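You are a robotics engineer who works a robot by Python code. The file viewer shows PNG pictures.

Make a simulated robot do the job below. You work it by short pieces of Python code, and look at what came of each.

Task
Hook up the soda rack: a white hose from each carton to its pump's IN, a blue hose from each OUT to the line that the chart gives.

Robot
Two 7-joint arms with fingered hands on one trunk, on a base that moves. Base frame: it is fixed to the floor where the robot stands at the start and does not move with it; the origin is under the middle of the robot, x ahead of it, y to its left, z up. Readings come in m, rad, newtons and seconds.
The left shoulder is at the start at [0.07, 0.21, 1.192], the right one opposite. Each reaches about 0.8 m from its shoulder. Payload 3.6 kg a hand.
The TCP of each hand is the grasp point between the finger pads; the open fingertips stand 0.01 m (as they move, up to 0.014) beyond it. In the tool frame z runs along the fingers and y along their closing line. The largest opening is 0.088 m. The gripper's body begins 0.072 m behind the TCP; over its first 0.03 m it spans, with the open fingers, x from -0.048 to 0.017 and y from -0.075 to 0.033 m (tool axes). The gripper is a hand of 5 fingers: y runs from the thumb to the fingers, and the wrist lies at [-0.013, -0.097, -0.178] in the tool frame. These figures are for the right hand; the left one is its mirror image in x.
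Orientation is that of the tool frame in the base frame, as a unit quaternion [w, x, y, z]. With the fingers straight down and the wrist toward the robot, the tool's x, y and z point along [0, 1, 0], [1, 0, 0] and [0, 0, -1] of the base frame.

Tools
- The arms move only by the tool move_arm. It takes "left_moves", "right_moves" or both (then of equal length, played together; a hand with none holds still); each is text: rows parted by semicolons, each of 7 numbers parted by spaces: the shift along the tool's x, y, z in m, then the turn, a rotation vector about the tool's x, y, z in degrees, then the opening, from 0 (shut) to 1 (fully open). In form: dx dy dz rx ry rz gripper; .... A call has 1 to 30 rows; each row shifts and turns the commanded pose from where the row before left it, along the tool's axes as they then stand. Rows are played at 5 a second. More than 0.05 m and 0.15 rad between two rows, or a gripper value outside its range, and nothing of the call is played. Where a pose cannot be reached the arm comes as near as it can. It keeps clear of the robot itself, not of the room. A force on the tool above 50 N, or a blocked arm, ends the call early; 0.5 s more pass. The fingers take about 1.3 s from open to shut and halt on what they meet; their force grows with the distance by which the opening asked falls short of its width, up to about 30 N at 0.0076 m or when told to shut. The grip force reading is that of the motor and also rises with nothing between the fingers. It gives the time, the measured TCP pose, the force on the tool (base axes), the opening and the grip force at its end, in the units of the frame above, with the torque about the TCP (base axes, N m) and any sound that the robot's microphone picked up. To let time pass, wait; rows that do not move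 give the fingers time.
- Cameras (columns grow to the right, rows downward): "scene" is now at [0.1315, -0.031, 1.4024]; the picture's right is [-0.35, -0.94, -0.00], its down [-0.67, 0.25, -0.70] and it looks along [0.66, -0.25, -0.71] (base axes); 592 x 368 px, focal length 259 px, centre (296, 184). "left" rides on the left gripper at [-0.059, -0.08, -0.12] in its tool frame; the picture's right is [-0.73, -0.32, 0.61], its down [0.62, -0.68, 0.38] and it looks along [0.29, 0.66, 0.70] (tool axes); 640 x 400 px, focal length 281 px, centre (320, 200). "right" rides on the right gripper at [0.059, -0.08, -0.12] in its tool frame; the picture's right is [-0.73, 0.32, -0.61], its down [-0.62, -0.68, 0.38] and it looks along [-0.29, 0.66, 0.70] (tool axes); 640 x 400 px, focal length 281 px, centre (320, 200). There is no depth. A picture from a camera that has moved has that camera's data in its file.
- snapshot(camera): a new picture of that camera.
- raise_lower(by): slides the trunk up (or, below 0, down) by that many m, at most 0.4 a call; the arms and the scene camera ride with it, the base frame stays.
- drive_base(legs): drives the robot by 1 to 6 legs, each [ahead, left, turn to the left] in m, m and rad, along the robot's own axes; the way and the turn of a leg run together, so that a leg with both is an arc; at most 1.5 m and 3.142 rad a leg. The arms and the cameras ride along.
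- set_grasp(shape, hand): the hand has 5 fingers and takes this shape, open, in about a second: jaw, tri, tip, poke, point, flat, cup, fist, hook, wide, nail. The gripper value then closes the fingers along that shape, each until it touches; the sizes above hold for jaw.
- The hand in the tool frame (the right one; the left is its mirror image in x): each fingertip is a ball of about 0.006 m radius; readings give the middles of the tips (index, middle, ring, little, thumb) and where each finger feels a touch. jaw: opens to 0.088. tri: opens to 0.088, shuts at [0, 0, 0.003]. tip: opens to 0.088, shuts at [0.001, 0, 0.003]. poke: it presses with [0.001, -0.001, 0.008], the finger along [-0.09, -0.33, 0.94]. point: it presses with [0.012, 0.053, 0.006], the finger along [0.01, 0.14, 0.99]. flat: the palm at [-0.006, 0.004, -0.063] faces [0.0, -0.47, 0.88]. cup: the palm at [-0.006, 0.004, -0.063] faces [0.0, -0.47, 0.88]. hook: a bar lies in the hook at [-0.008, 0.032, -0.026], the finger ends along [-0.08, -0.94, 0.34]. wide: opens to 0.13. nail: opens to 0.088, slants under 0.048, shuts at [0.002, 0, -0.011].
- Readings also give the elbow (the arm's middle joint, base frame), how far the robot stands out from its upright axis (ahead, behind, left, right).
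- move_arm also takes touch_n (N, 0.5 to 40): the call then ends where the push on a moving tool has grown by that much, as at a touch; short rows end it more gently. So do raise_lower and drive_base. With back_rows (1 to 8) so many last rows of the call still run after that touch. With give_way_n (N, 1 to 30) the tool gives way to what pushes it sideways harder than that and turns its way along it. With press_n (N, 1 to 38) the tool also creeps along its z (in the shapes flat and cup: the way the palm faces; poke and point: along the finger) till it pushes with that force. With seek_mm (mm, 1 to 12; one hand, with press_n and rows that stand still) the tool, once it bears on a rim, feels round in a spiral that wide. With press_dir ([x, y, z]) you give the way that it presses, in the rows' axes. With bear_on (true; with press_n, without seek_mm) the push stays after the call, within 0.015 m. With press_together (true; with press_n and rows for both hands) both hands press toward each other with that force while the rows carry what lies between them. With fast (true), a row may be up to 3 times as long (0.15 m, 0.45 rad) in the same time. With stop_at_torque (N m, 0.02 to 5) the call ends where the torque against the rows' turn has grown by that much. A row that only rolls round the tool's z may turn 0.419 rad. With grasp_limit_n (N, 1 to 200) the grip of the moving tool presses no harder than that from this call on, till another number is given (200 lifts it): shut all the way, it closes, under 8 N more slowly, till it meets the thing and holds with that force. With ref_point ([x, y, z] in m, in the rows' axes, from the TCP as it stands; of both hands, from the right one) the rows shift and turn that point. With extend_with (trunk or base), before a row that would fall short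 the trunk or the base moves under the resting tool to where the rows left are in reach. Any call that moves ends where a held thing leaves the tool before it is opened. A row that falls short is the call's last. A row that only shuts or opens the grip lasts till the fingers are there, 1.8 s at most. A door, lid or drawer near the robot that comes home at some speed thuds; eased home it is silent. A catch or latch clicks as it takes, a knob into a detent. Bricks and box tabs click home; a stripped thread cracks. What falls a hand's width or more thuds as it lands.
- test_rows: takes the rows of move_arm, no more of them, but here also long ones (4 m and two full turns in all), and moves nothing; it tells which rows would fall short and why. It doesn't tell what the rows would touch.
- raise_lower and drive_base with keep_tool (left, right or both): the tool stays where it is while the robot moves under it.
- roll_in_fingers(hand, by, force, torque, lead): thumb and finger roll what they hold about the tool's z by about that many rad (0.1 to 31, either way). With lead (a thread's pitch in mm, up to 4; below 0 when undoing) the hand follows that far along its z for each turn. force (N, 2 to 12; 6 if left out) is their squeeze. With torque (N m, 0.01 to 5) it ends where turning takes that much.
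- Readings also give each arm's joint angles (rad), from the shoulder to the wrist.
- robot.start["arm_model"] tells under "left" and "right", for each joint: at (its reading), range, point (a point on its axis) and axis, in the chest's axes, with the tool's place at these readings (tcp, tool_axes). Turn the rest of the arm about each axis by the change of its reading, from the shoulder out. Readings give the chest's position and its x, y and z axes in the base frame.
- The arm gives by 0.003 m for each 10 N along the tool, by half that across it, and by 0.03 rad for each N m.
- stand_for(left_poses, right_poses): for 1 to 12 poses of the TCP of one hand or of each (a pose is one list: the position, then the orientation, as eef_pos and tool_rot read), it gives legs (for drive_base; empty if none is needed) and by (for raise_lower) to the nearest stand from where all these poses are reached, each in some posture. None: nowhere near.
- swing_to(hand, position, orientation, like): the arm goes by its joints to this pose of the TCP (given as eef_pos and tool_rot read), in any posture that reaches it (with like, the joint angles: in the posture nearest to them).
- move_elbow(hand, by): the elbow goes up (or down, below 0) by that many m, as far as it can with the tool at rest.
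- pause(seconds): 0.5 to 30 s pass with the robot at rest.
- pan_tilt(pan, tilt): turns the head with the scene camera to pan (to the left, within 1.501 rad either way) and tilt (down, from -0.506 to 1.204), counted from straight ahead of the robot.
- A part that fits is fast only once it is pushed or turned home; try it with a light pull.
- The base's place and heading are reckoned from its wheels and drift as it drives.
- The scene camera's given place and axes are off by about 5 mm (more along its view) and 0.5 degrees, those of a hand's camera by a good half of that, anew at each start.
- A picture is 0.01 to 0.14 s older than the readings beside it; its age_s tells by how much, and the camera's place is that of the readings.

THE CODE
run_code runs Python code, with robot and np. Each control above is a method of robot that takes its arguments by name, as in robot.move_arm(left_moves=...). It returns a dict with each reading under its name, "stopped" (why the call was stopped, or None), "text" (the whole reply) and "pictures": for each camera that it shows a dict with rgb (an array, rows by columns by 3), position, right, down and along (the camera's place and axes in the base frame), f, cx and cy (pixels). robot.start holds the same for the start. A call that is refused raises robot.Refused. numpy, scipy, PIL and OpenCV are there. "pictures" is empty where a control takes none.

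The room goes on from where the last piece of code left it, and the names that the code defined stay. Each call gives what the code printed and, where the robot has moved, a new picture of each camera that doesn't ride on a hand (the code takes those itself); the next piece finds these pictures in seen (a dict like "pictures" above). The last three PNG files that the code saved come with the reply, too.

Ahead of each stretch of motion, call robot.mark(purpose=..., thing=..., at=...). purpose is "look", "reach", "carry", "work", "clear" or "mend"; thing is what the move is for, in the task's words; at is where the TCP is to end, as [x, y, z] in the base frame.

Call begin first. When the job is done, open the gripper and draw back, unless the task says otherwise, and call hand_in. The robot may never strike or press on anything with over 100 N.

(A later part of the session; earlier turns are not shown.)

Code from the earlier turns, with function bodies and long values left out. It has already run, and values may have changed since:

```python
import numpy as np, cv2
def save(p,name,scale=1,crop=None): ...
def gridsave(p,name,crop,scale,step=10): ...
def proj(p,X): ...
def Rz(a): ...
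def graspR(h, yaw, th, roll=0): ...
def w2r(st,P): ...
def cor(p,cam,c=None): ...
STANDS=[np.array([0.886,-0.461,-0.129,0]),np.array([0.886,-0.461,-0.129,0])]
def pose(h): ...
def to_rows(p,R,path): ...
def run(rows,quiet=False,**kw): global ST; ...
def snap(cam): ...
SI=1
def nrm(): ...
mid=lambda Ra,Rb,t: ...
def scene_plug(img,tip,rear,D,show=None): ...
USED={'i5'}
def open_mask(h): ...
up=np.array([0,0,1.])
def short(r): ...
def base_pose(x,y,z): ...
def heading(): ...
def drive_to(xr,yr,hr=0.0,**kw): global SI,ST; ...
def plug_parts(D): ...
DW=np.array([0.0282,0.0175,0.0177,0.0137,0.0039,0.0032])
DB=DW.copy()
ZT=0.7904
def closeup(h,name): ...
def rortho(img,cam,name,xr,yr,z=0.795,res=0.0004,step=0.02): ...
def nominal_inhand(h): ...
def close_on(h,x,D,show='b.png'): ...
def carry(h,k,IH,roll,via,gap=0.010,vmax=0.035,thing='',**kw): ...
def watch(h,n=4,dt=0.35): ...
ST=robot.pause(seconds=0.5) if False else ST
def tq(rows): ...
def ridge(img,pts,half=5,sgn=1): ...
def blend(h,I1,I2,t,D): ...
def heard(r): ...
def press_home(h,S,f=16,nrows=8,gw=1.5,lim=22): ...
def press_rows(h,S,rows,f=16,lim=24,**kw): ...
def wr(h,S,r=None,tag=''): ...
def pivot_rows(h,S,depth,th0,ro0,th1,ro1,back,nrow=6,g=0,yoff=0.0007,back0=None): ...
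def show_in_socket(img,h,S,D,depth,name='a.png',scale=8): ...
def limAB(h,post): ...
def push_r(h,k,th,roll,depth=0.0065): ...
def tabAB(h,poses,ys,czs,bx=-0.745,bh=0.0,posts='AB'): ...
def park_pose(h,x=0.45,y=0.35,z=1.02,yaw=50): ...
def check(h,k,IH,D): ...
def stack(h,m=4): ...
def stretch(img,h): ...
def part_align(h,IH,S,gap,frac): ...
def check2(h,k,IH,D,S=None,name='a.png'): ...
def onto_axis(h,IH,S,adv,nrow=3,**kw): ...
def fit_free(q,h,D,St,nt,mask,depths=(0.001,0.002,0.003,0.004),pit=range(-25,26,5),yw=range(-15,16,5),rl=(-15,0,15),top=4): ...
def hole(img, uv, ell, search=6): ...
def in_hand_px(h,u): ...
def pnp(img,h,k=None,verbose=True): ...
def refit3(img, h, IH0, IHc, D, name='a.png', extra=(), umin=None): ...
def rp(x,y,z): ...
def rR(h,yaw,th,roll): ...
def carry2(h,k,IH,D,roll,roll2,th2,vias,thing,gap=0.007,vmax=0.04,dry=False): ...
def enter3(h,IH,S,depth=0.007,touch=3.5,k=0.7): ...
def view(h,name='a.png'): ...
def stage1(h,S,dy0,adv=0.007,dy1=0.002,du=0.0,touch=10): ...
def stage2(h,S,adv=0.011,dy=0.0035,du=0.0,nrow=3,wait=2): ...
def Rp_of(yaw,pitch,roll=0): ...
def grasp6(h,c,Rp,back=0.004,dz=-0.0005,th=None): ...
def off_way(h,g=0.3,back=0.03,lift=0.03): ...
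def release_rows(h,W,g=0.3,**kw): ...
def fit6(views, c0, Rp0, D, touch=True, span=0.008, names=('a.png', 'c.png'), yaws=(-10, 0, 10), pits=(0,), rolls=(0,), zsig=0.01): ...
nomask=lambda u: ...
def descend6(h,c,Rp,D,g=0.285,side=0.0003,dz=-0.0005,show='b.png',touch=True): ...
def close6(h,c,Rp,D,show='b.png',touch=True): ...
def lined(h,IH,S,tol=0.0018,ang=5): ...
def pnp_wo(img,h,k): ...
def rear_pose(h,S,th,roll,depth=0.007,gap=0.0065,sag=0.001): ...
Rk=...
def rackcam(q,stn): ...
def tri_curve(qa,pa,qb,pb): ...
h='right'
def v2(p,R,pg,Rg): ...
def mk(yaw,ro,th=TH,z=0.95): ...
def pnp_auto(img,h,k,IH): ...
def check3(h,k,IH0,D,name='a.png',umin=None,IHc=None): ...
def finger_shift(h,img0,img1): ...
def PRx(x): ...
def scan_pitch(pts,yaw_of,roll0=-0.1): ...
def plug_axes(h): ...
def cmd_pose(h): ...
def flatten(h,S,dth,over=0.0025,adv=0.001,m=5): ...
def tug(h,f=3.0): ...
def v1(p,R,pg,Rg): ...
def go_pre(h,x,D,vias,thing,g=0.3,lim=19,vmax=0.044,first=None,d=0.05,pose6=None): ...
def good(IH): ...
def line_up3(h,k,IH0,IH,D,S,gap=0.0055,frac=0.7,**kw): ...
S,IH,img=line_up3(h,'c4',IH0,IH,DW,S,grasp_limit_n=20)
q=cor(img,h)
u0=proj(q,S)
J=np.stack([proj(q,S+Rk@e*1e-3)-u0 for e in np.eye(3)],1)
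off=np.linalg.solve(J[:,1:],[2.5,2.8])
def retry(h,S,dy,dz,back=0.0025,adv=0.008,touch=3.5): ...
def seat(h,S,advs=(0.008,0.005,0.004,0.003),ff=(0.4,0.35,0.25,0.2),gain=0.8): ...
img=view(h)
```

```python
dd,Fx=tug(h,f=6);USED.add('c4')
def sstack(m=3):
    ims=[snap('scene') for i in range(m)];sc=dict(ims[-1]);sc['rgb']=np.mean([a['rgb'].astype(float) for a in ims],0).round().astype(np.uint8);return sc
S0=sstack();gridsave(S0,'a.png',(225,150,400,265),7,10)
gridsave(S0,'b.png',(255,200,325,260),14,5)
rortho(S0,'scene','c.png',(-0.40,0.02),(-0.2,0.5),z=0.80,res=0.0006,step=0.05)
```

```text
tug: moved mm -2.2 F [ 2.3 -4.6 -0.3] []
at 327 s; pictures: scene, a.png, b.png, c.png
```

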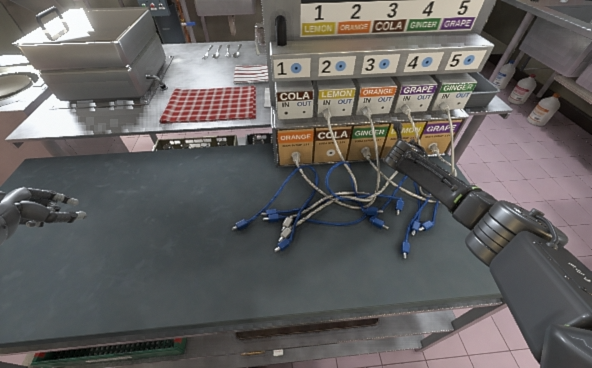

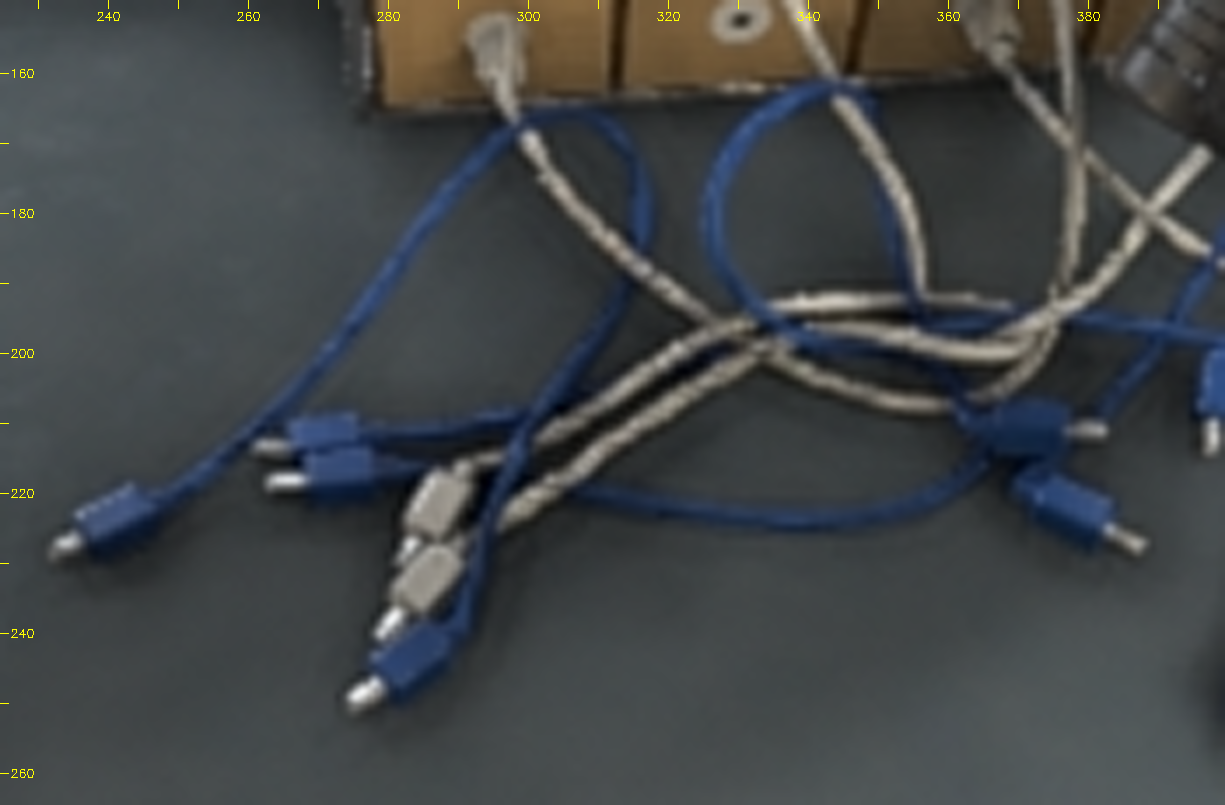

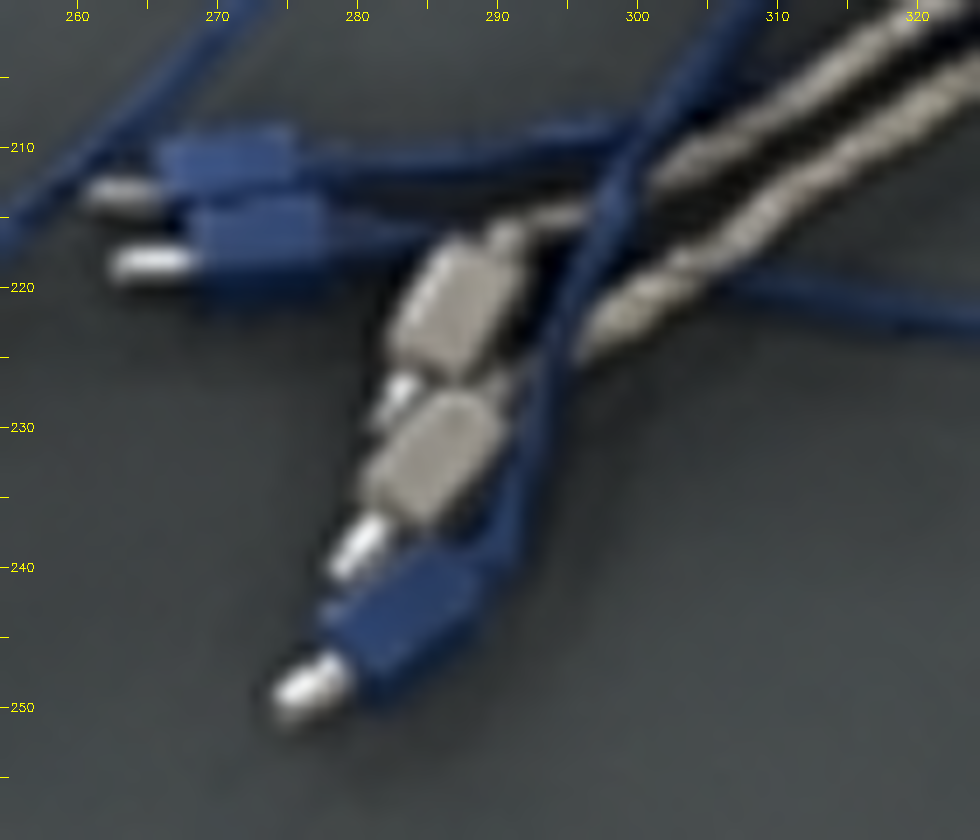

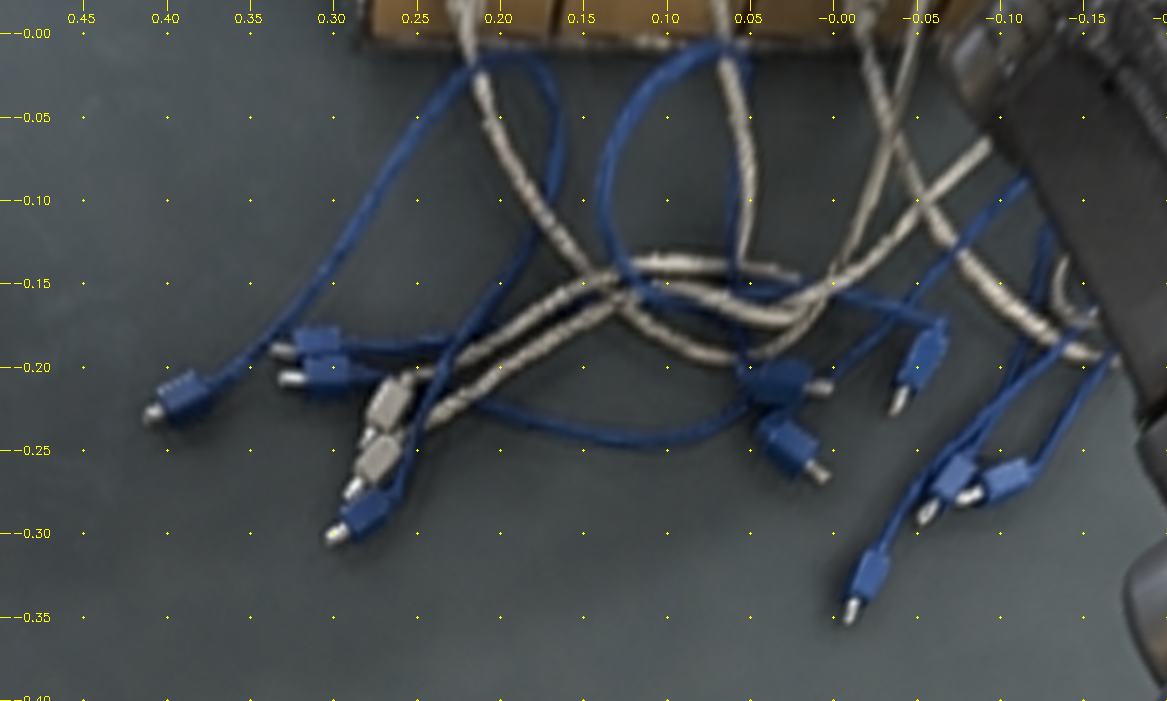

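```python
TH=46;p,R=pose(h);pk,Rpk=base_pose(0.45,-0.29,0.98),graspR(h,heading()+65,TH)
W=off_way(h,g=0.28,back=0.02,lift=0.025)+[(rp(-0.08,-0.062,0.875),rR(h,0,TH,28),0.28),(rp(-0.17,-0.048,0.895),rR(h,8,TH,35),0.28),(rp(-0.26,-0.03,0.94),rR(h,35,TH,22),0.3),(pk,Rpk,0.3)]
rows=release_rows(h,W,g=0.28,vmax=0.04);txt=tq(rows);print(len(rows[h]),txt)
if 'every row' in txt:
    robot.mark(purpose='clear',thing='LEMON white hose',at=pk.tolist())
    r=run(rows,quiet=True);short(r);print(r['stopped'],heard(r),r['right_joint angles'])
    Sa=sstack();Sa_q=cor(Sa,'scene');SIa=SI
    robot.mark(purpose='reach',thing='blue hose lying over the COLA white hose',at=rp(-0.287,0.283,0.8).tolist())
    S0=drive_to(-0.749,0.425,0.0);st=STANDS[SI];n=nrm();Rk=Rz(st[2]);S0=sstack()
    gridsave(Sa,'b.png',(215,90,475,275),4.5,10);gridsave(S0,'a.png',(280,90,500,275),5,10);rortho(S0,'scene','c.png',(-0.42,0.02),(-0.2,0.55),z=0.80,res=0.0006,step=0.05)
```

```text
20 every row is in reach
None [] [0.496, 1.737, -0.93, 2.309, 0.408, -0.344, 2.183]
drive [0.002 0.142] 0.0 None []
relocated by [-0.9 -2.3 -2.   0. ] rms 0.06 12 base in rack frame [-0.749  0.424  0.009]
at 335 s; pictures: scene, b.png, a.png, c.png
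```

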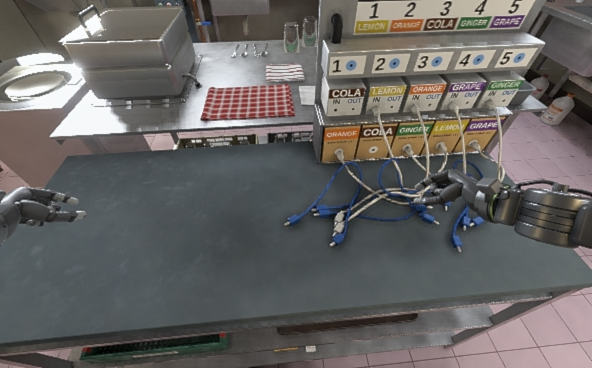

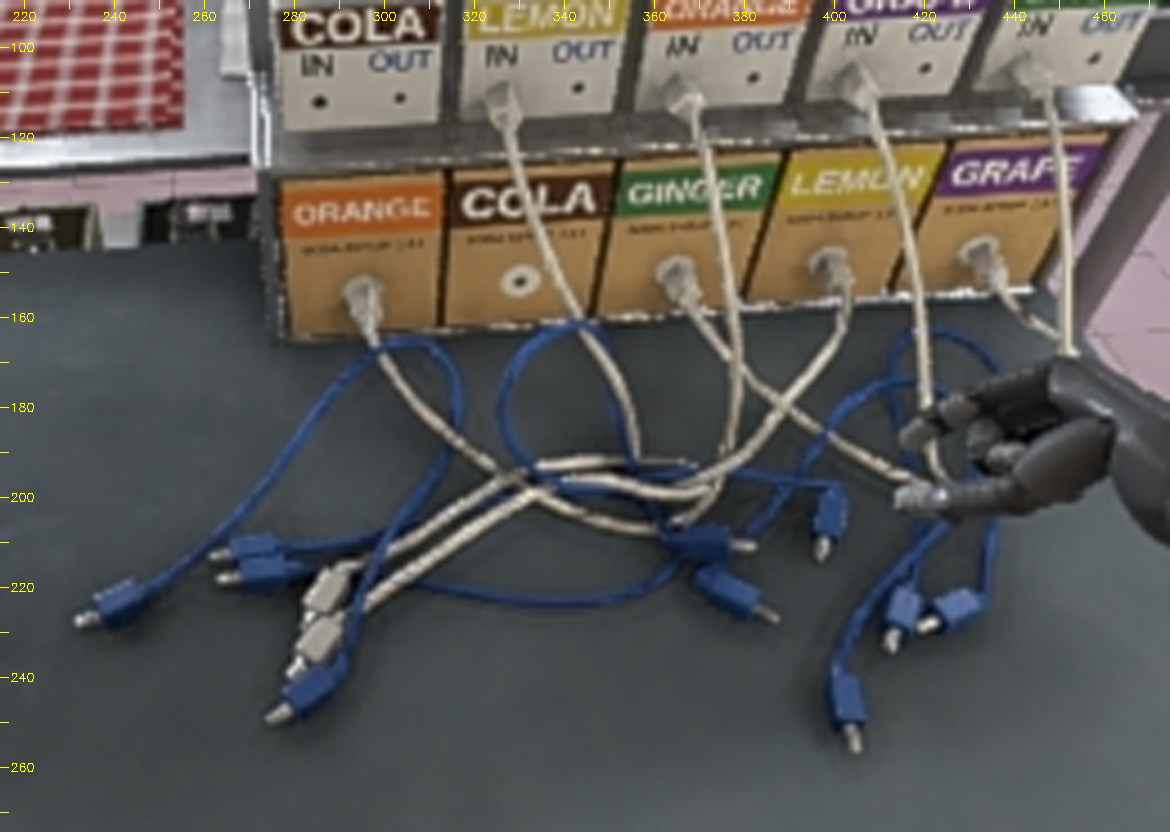

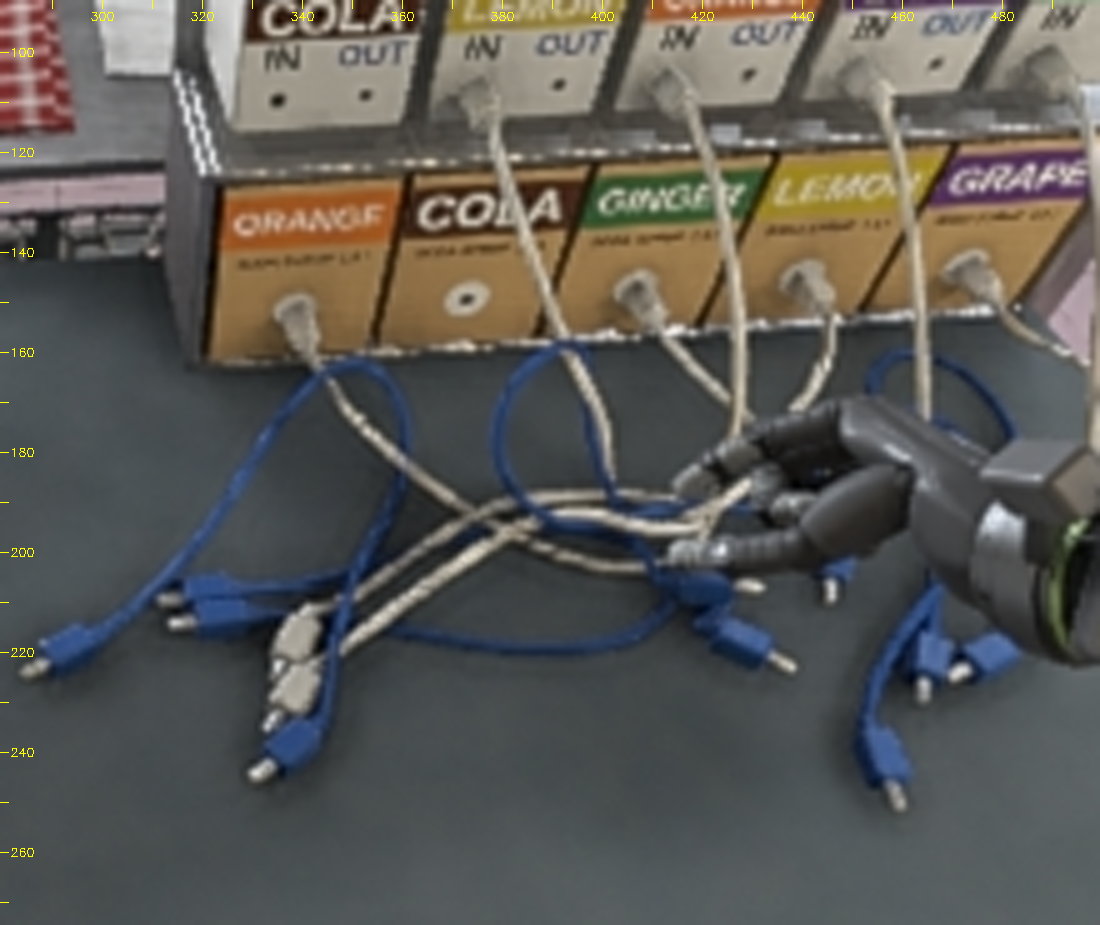

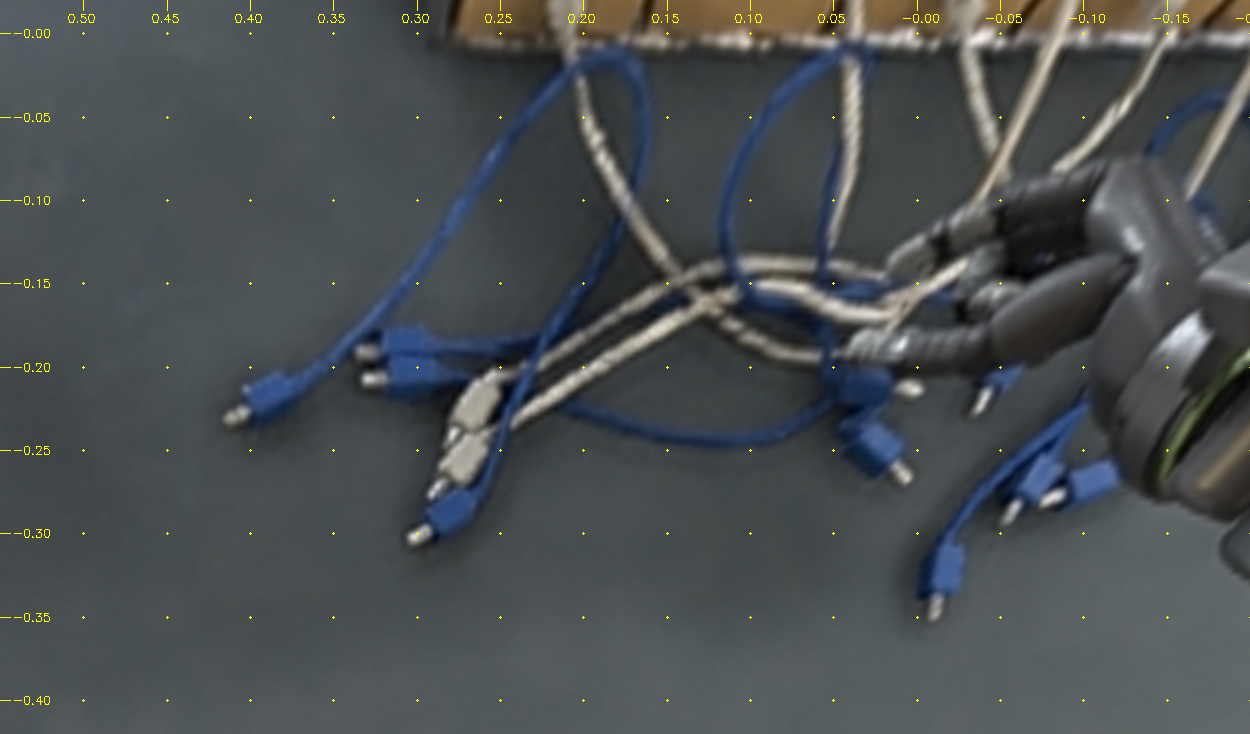

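```python
TH=42
x=scene_plug(S0,(329,244.5),(343,236),DB)
def v1(p,R,pg,Rg): return [(pg+up*0.04-Rg[:,2]*0.02,mid(R,Rg,0.85),0.27)]
img=go_pre(h,x,DB,[v1],'blue hose lying over the COLA white hose',g=0.27)
if img:
    gridsave(img,'a.png',(190,170,370,320),7,10);rortho(img,h,'c.png',(-0.32,-0.18),(0.23,0.35),z=0.80,res=0.00015,step=0.01)
```

```text
scene plug [ 0.6528 -0.1623  1.8957] -> [ 0.6525 -0.1648  2.0158  0.7992] 115.5 0.19 23 rack frame [-0.287  0.28   0.799]
10 every row is in reach
None [0.504, 0.857, -0.703, 1.51, 1.827, -1.004, -0.25] []
at 338 s; pictures: scene, b.png, a.png, c.png
```

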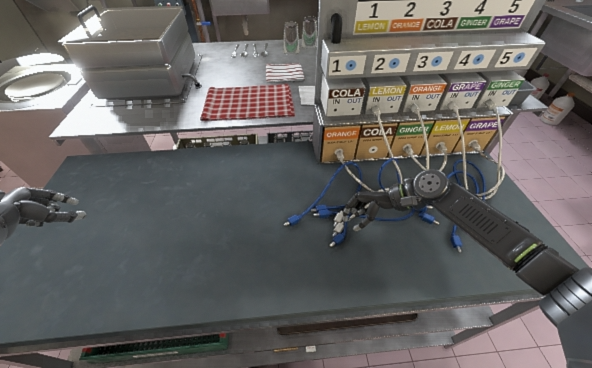

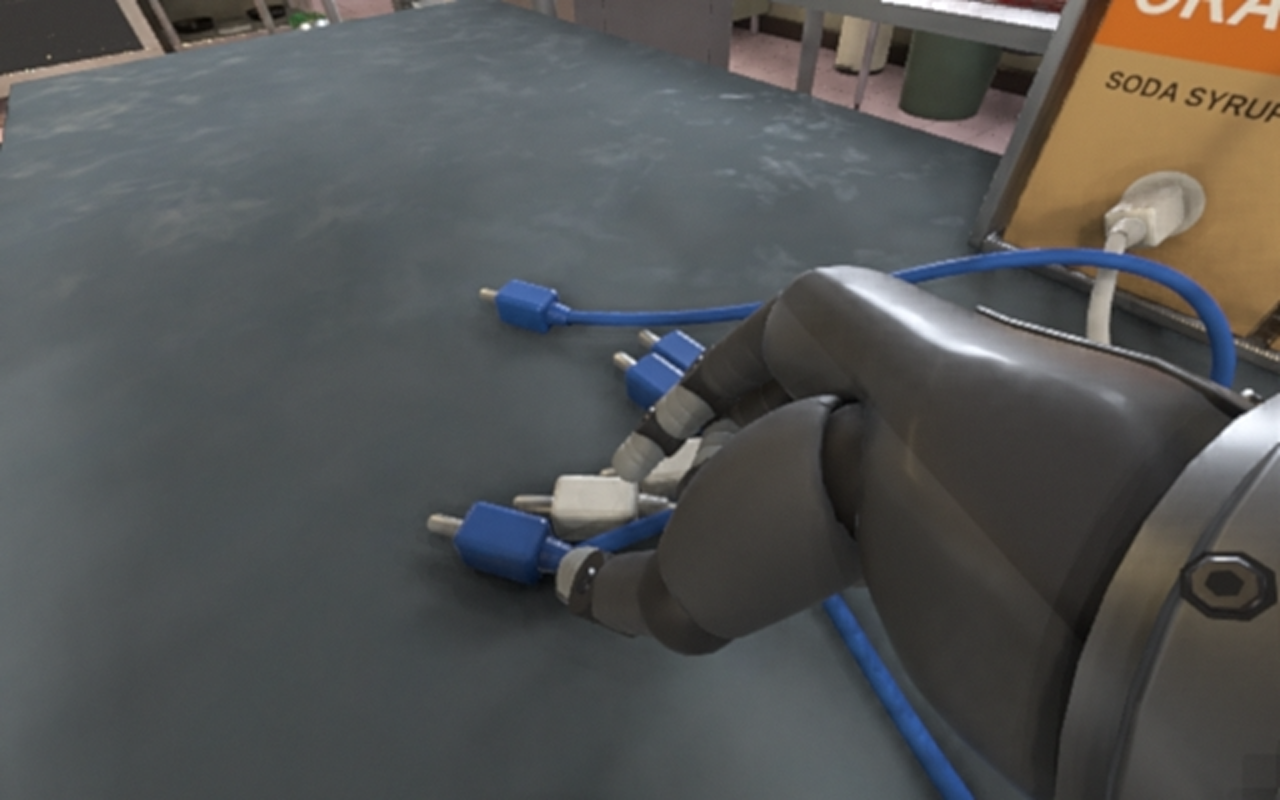

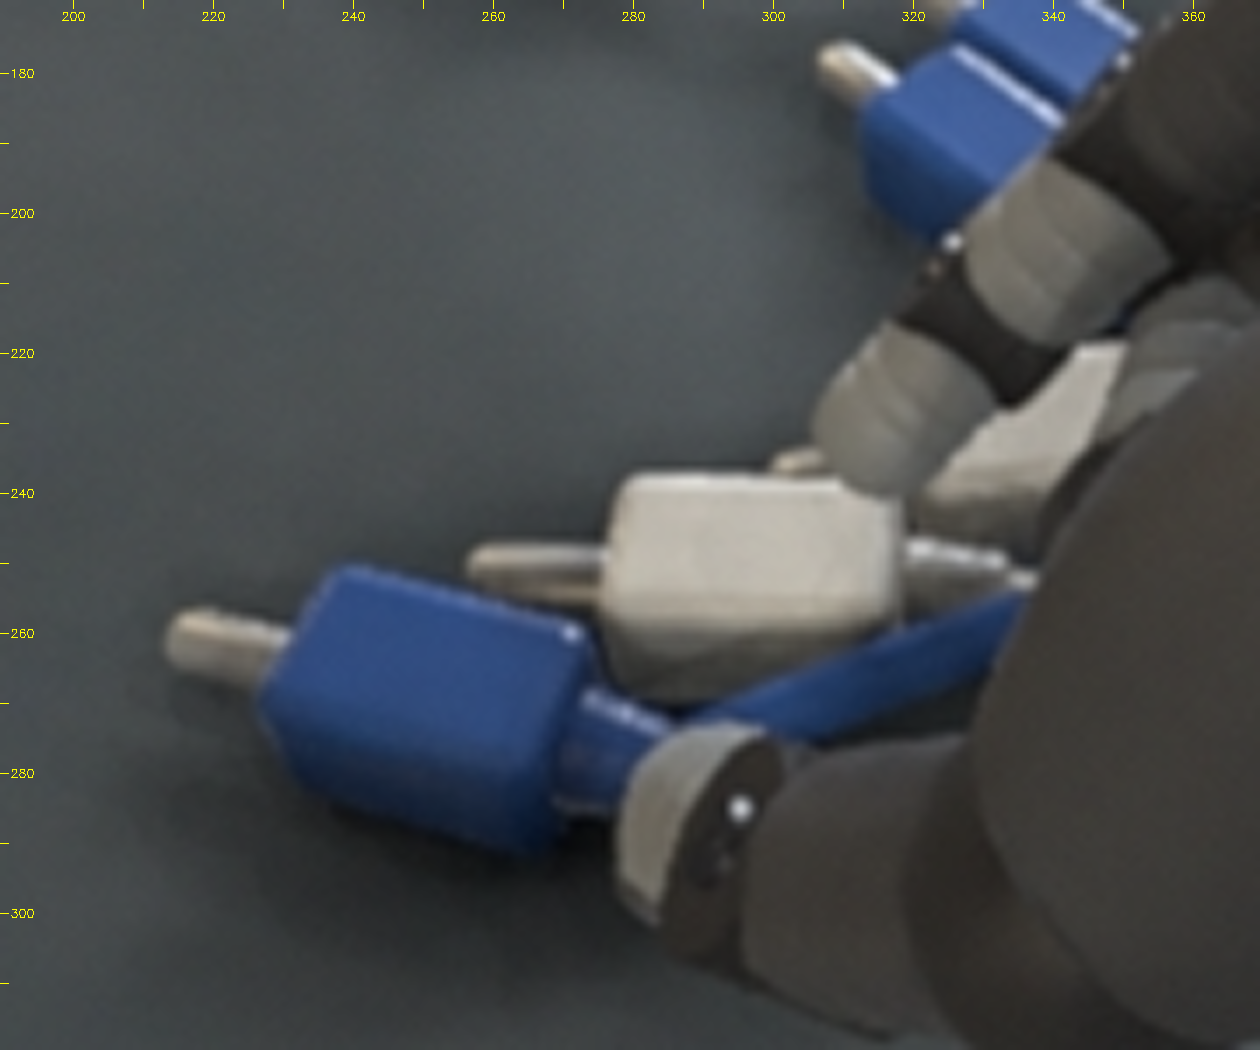

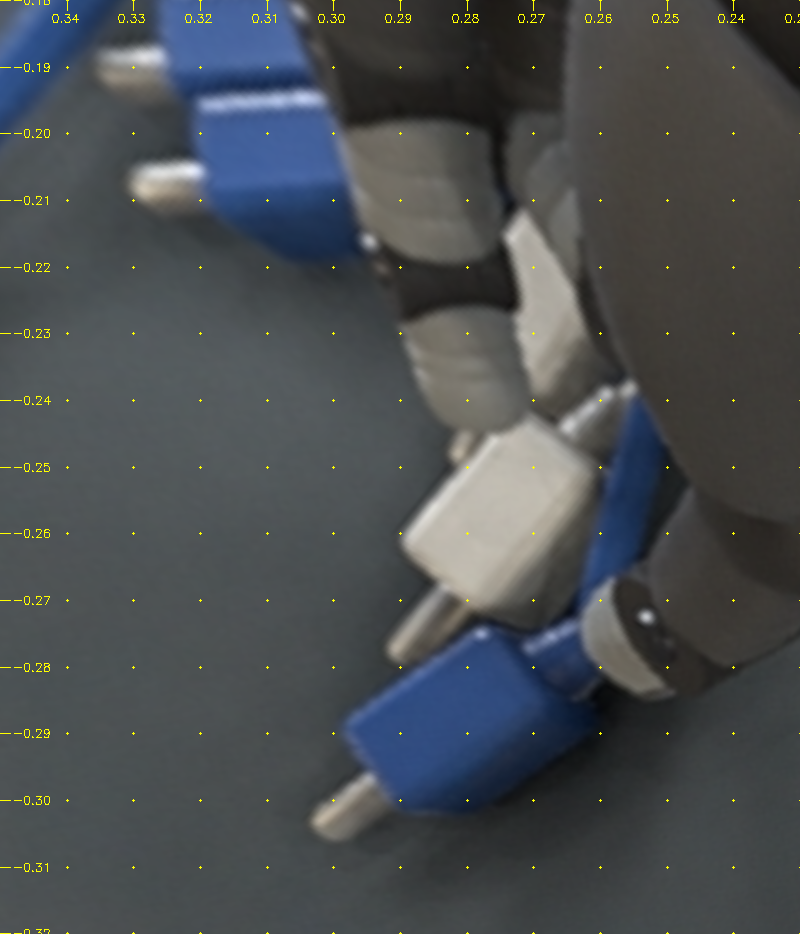

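```python
import inspect
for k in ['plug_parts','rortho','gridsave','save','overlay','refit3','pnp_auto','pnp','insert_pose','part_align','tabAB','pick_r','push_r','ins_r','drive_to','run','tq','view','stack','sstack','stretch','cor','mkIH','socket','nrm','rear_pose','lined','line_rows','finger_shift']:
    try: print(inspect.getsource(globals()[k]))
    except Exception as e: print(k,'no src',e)
save(img,'a.png',2)
```

```text
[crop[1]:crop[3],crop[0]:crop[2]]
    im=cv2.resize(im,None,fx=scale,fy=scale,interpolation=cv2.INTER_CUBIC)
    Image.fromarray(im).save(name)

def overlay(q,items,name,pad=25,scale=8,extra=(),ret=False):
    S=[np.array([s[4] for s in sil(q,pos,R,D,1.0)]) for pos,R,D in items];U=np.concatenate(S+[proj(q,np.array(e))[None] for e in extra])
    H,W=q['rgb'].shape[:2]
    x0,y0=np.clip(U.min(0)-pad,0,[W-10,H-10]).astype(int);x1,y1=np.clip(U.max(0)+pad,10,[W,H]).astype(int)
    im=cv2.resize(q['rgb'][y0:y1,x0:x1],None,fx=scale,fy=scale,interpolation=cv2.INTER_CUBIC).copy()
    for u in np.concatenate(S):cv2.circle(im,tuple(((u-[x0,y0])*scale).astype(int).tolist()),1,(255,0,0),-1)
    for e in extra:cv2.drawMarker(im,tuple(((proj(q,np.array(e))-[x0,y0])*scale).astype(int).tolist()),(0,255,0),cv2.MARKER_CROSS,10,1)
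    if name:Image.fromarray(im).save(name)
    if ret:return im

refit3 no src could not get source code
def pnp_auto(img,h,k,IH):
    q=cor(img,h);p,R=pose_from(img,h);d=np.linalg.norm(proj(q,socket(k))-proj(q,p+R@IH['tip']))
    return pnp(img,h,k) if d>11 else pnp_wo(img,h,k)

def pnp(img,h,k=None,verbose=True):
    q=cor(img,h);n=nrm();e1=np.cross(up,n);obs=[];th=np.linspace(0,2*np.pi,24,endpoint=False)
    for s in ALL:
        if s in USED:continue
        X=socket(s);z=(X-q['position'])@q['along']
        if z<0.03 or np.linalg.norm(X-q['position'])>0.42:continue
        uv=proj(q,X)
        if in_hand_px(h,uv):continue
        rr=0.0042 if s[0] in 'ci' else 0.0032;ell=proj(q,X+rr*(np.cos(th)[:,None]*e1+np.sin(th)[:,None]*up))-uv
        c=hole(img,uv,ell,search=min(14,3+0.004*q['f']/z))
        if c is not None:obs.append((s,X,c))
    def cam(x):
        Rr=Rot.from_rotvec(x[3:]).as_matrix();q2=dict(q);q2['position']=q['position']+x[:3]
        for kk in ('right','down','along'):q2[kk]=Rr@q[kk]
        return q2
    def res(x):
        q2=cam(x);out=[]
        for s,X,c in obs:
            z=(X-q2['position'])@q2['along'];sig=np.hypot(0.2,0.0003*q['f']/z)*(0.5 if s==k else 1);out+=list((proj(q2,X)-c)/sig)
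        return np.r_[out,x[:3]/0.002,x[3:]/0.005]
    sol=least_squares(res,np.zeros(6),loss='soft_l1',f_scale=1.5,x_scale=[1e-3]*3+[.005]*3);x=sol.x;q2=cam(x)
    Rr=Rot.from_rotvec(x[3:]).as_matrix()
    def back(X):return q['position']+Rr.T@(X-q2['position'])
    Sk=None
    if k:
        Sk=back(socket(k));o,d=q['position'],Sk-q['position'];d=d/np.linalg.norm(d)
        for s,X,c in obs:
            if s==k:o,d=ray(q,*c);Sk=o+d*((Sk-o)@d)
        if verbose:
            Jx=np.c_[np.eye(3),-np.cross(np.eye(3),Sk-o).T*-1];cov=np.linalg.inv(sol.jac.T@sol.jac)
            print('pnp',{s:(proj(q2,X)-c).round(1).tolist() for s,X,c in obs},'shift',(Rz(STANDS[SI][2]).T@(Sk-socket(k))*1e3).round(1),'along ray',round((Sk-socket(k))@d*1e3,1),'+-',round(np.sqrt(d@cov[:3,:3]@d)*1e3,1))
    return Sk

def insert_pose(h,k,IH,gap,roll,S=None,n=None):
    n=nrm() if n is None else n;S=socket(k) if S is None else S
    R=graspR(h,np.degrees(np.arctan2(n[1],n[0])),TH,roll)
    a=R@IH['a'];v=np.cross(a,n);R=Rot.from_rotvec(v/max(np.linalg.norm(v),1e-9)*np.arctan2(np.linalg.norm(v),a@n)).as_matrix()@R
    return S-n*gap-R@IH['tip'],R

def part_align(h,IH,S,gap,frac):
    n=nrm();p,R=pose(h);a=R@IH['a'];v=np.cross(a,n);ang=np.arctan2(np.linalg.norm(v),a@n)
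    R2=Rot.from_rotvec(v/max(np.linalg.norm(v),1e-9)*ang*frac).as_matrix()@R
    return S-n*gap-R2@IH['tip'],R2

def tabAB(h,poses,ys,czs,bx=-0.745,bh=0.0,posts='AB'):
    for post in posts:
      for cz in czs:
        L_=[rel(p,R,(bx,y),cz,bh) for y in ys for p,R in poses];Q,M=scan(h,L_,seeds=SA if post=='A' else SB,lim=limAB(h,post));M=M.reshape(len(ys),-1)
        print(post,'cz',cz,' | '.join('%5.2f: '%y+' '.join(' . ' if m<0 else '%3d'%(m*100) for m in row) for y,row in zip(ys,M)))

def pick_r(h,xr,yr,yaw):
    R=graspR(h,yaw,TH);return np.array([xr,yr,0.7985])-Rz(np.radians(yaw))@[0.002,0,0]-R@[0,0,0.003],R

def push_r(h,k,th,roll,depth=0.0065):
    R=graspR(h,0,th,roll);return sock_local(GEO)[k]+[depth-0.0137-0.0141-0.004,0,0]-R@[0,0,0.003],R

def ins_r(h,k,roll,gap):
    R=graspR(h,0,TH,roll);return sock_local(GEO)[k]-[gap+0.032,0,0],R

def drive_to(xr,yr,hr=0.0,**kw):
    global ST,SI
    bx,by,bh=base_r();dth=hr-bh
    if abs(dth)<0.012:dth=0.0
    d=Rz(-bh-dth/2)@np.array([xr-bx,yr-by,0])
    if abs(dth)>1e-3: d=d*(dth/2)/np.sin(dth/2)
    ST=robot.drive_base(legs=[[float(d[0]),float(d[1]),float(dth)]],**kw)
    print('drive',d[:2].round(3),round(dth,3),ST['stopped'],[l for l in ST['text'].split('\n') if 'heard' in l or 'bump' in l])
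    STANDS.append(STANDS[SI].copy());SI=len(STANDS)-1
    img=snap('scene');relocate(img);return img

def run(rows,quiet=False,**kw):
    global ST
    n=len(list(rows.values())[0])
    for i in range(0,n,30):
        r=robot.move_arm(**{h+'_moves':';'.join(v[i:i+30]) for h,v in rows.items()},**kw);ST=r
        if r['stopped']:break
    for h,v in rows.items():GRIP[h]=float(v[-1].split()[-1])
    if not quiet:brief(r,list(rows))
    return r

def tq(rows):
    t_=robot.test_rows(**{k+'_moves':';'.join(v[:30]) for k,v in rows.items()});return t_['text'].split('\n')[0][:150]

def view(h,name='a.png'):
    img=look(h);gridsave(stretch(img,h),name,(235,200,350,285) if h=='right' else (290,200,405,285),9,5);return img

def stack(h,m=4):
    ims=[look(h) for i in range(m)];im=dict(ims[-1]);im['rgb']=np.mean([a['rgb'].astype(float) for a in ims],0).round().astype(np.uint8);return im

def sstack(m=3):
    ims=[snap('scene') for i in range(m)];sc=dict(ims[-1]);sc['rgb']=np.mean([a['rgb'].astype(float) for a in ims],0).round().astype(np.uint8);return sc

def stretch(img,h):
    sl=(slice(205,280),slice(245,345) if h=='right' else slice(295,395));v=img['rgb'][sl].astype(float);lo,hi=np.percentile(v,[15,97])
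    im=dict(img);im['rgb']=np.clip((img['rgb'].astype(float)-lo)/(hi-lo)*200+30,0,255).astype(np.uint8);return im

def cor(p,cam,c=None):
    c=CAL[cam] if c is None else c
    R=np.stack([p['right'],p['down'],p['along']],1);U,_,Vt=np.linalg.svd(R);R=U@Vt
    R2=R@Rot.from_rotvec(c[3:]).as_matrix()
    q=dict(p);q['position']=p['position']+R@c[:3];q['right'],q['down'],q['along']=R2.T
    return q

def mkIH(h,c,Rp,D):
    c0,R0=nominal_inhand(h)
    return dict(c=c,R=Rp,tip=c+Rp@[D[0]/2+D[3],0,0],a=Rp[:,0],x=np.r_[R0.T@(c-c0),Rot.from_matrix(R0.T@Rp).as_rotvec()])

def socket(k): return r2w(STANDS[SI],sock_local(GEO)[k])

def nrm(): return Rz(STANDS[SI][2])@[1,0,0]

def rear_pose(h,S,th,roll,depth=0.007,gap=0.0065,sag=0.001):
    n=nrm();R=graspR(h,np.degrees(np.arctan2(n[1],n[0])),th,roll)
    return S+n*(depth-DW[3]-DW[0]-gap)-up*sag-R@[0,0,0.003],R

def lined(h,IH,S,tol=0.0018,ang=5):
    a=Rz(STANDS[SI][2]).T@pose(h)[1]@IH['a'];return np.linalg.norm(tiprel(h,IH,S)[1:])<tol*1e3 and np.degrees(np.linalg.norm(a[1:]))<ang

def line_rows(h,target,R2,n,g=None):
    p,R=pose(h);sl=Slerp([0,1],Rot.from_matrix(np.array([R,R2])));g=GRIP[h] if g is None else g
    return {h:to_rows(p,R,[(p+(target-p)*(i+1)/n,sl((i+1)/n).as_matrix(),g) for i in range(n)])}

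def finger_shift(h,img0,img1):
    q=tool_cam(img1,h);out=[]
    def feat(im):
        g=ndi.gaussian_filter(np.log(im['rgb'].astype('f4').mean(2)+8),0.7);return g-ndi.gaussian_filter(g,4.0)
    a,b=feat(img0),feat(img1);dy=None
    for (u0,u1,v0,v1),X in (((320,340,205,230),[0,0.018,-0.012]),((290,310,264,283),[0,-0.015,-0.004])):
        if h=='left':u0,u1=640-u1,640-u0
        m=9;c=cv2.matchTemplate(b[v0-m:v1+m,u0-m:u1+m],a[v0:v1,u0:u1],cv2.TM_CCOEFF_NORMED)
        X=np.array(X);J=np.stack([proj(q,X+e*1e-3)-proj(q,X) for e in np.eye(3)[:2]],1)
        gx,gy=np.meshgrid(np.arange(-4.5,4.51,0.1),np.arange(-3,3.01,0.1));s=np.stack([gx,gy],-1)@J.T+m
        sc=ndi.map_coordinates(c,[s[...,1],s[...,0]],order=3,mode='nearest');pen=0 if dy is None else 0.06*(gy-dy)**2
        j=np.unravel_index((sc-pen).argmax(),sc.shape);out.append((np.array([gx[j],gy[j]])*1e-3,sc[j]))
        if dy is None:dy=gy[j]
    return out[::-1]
at 338 s; pictures: a.png
```

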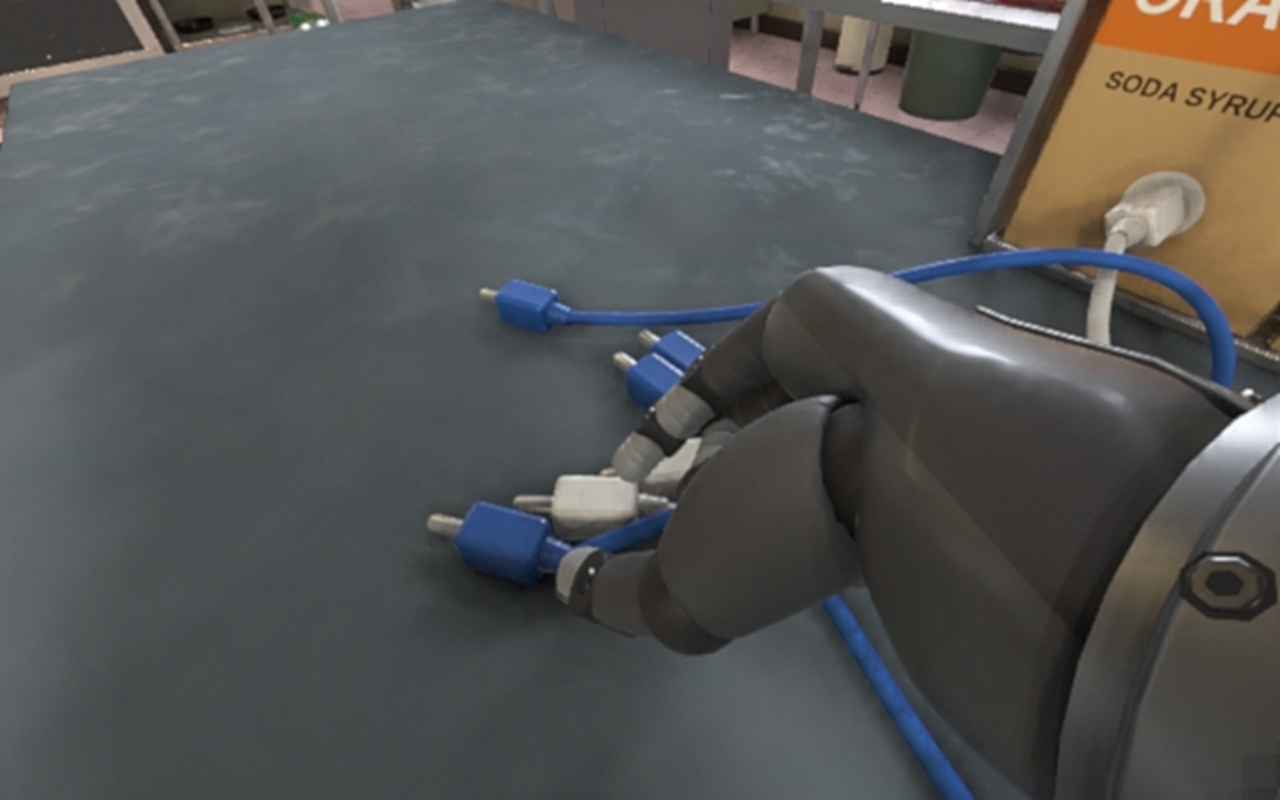

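```python
print(x, w2r(STANDS[SI],x[[0,1,3]]))
img=stack(h,4); S0=sstack(3)
c1,Rp1=fit6([(cor(img,h),open_mask(h),1),(cor(S0,'scene'),nomask,0.3)],x[[0,1,3]],Rz(x[2]),DB,rolls=(-10,0,10),yaws=(-10,0,10),pits=(-8,0,8),names=('a.png','c.png'))
rortho(S0,'scene','b.png',(-0.42,0.02),(0.1,0.5),z=0.797,res=0.0004)
```

```text
[ 0.6525 -0.1648  2.0158  0.7992] [-0.2874  0.2798  0.7993]
-13.27 [-0.2883  0.2782  0.7999] yaw,pitch,roll [124.3   0.3  -5.1] 0.27 114
-13.26 [-0.2883  0.2782  0.7998] yaw,pitch,roll [124.3   0.2  -5.1] 0.27 114
-13.25 [-0.2882  0.2782  0.7998] yaw,pitch,roll [124.4   0.   -5.2] 0.26 113
at 338 s; pictures: a.png, c.png, b.png
```

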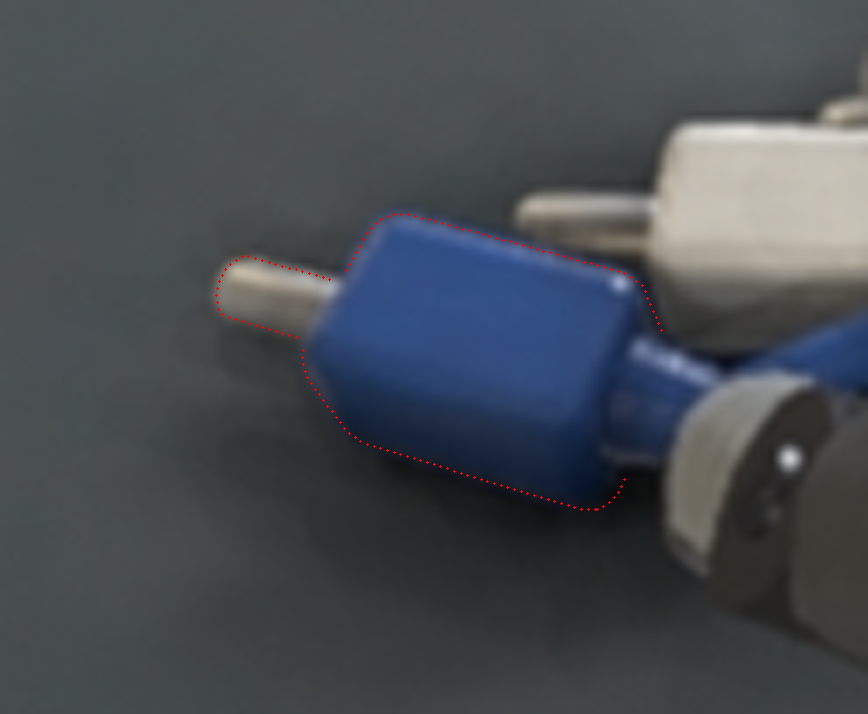

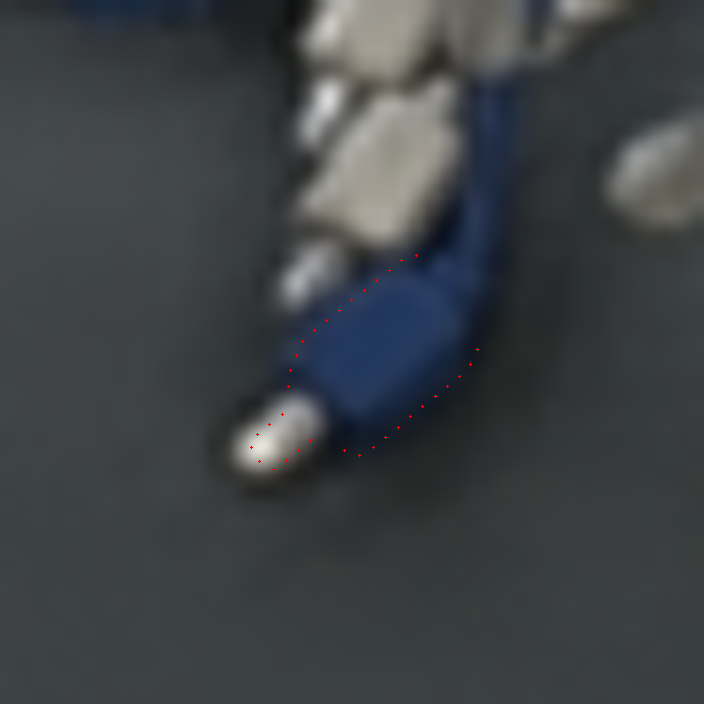

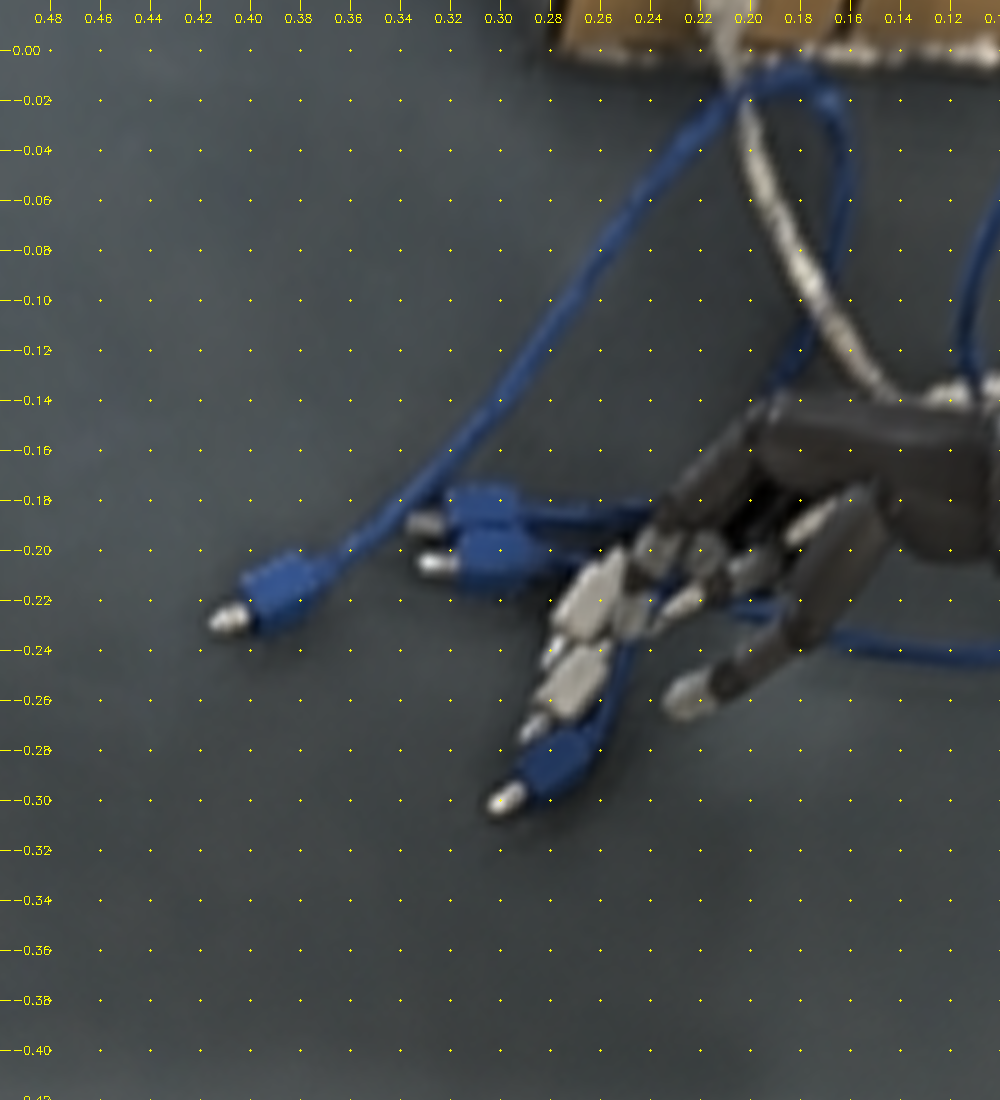

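```python
st=STANDS[SI];n=nrm();Rk=Rz(st[2])
cw,Rw=fit6([(cor(img,h),open_mask(h),1),(cor(S0,'scene'),nomask,0.3)],rp(-0.255,0.273,0.7993),Rz(np.radians(140)+st[2]),DW,rolls=(0,),yaws=(-10,0,10),pits=(0,),names=('a.png','c.png'))
ft=np.array(ST[h+'_fingertips']);print(ft)
Vw=np.concatenate(plug_parts(DW));Pw=Vw@Rw.T+cw
print('white pin tip in blue frame',(Rp1.T@(cw+Rw@[0.0278,0,0]-c1)*1e3).round(1),'white centre',(Rp1.T@(cw-c1)*1e3).round(1))
def d_plug(X,c,Rr,D):
    l=Rr.T@(X-c);b=np.abs(l)-np.array(D[:3])/2;db=np.linalg.norm(np.maximum(b,0))+min(b.max(),0)
    e=np.array([abs(l[0]-(D[0]+D[3])/2)-D[3]/2,np.hypot(l[1],l[2])-D[4]]);dp=np.linalg.norm(np.maximum(e,0))+min(e.max(),0)
    e=np.array([abs(l[0]+D[0]/2+0.005)-0.005,np.hypot(l[1],l[2])-0.0055]);dc=np.linalg.norm(np.maximum(e,0))+min(e.max(),0)
    return min(db,dp,dc)
Rf=Rz(np.radians(124.3)+st[2])
for th in (25,33,42):
  for al in (0.008,0.011):
    for dz in (0.001,0.004):
        pg,Rg=grasp6(h,c1,Rf,back=-al,dz=dz,th=th);out=[]
        for i in range(4):
            out.append(min(d_plug(pg+Rg@(ft[i]+np.array([0,0.3,-1])*s),cw,Rw,DW)-0.006 for s in np.arange(0,0.02,0.002)))
        print(th,al,dz,(np.array(out)*1e3).round(1),'tip heights',(((ft@Rg.T+pg)[:,2]-ZT-0.006)*1e3).round(0))
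```

```text
-15.1 [-0.2602  0.2693  0.802 ] yaw,pitch,roll [129.7  10.5   9.5] 0.5 98
-15.09 [-0.2602  0.2693  0.802 ] yaw,pitch,roll [129.6  10.6   9.2] 0.51 99
-14.3 [-0.2592  0.2698  0.8005] yaw,pitch,roll [135.7   3.3   6. ] 0.52 113
[[-0.0001  0.018   0.0035]
 [-0.0066 -0.0035 -0.0402]
 [-0.0209 -0.0059 -0.0474]
 [-0.0311 -0.007  -0.0522]
 [ 0.     -0.0202  0.0018]]
white pin tip in blue frame [  4.1 -15.3  -4.3] white centre [-23.2 -18.3   0.3]
25 0.008 0.001 [-2.7 23.5 23.6 25.1] tip heights [ 4. 41. 41. 41.  5.]
25 0.008 0.004 [-1.5 26.2 26.  27.4] tip heights [ 7. 44. 44. 44.  8.]
25 0.011 0.001 [-0.1 23.9 23.9 24.5] tip heights [ 4. 41. 41. 41.  5.]
25 0.011 0.004 [ 1.  26.6 26.3 26.8] tip heights [ 7. 44. 44. 44.  8.]
33 0.008 0.001 [-2.9 19.9 19.  21.7] tip heights [ 4. 37. 35. 34.  5.]
33 0.008 0.004 [-1.4 22.4 21.2 23.5] tip heights [ 7. 40. 38. 37.  8.]
33 0.011 0.001 [-0.3 20.2 19.  20.5] tip heights [ 4. 37. 35. 34.  5.]
33 0.011 0.004 [ 1.1 22.7 21.2 22.4] tip heights [ 7. 40. 38. 37.  8.]
42 0.008 0.001 [-3.1 15.6 15.3 20. ] tip heights [ 4. 32. 28. 25.  5.]
42 0.008 0.004 [-1.4 17.9 16.8 20.9] tip heights [ 7. 35. 31. 28.  8.]
42 0.011 0.001 [-0.8 15.8 14.7 18.2] tip heights [ 4. 32. 28. 25.  5.]
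42 0.011 0.004 [ 0.9 18.1 16.3 19.2] tip heights [ 7. 35. 31. 28.  8.]
at 338 s; pictures: a.png, c.png
```

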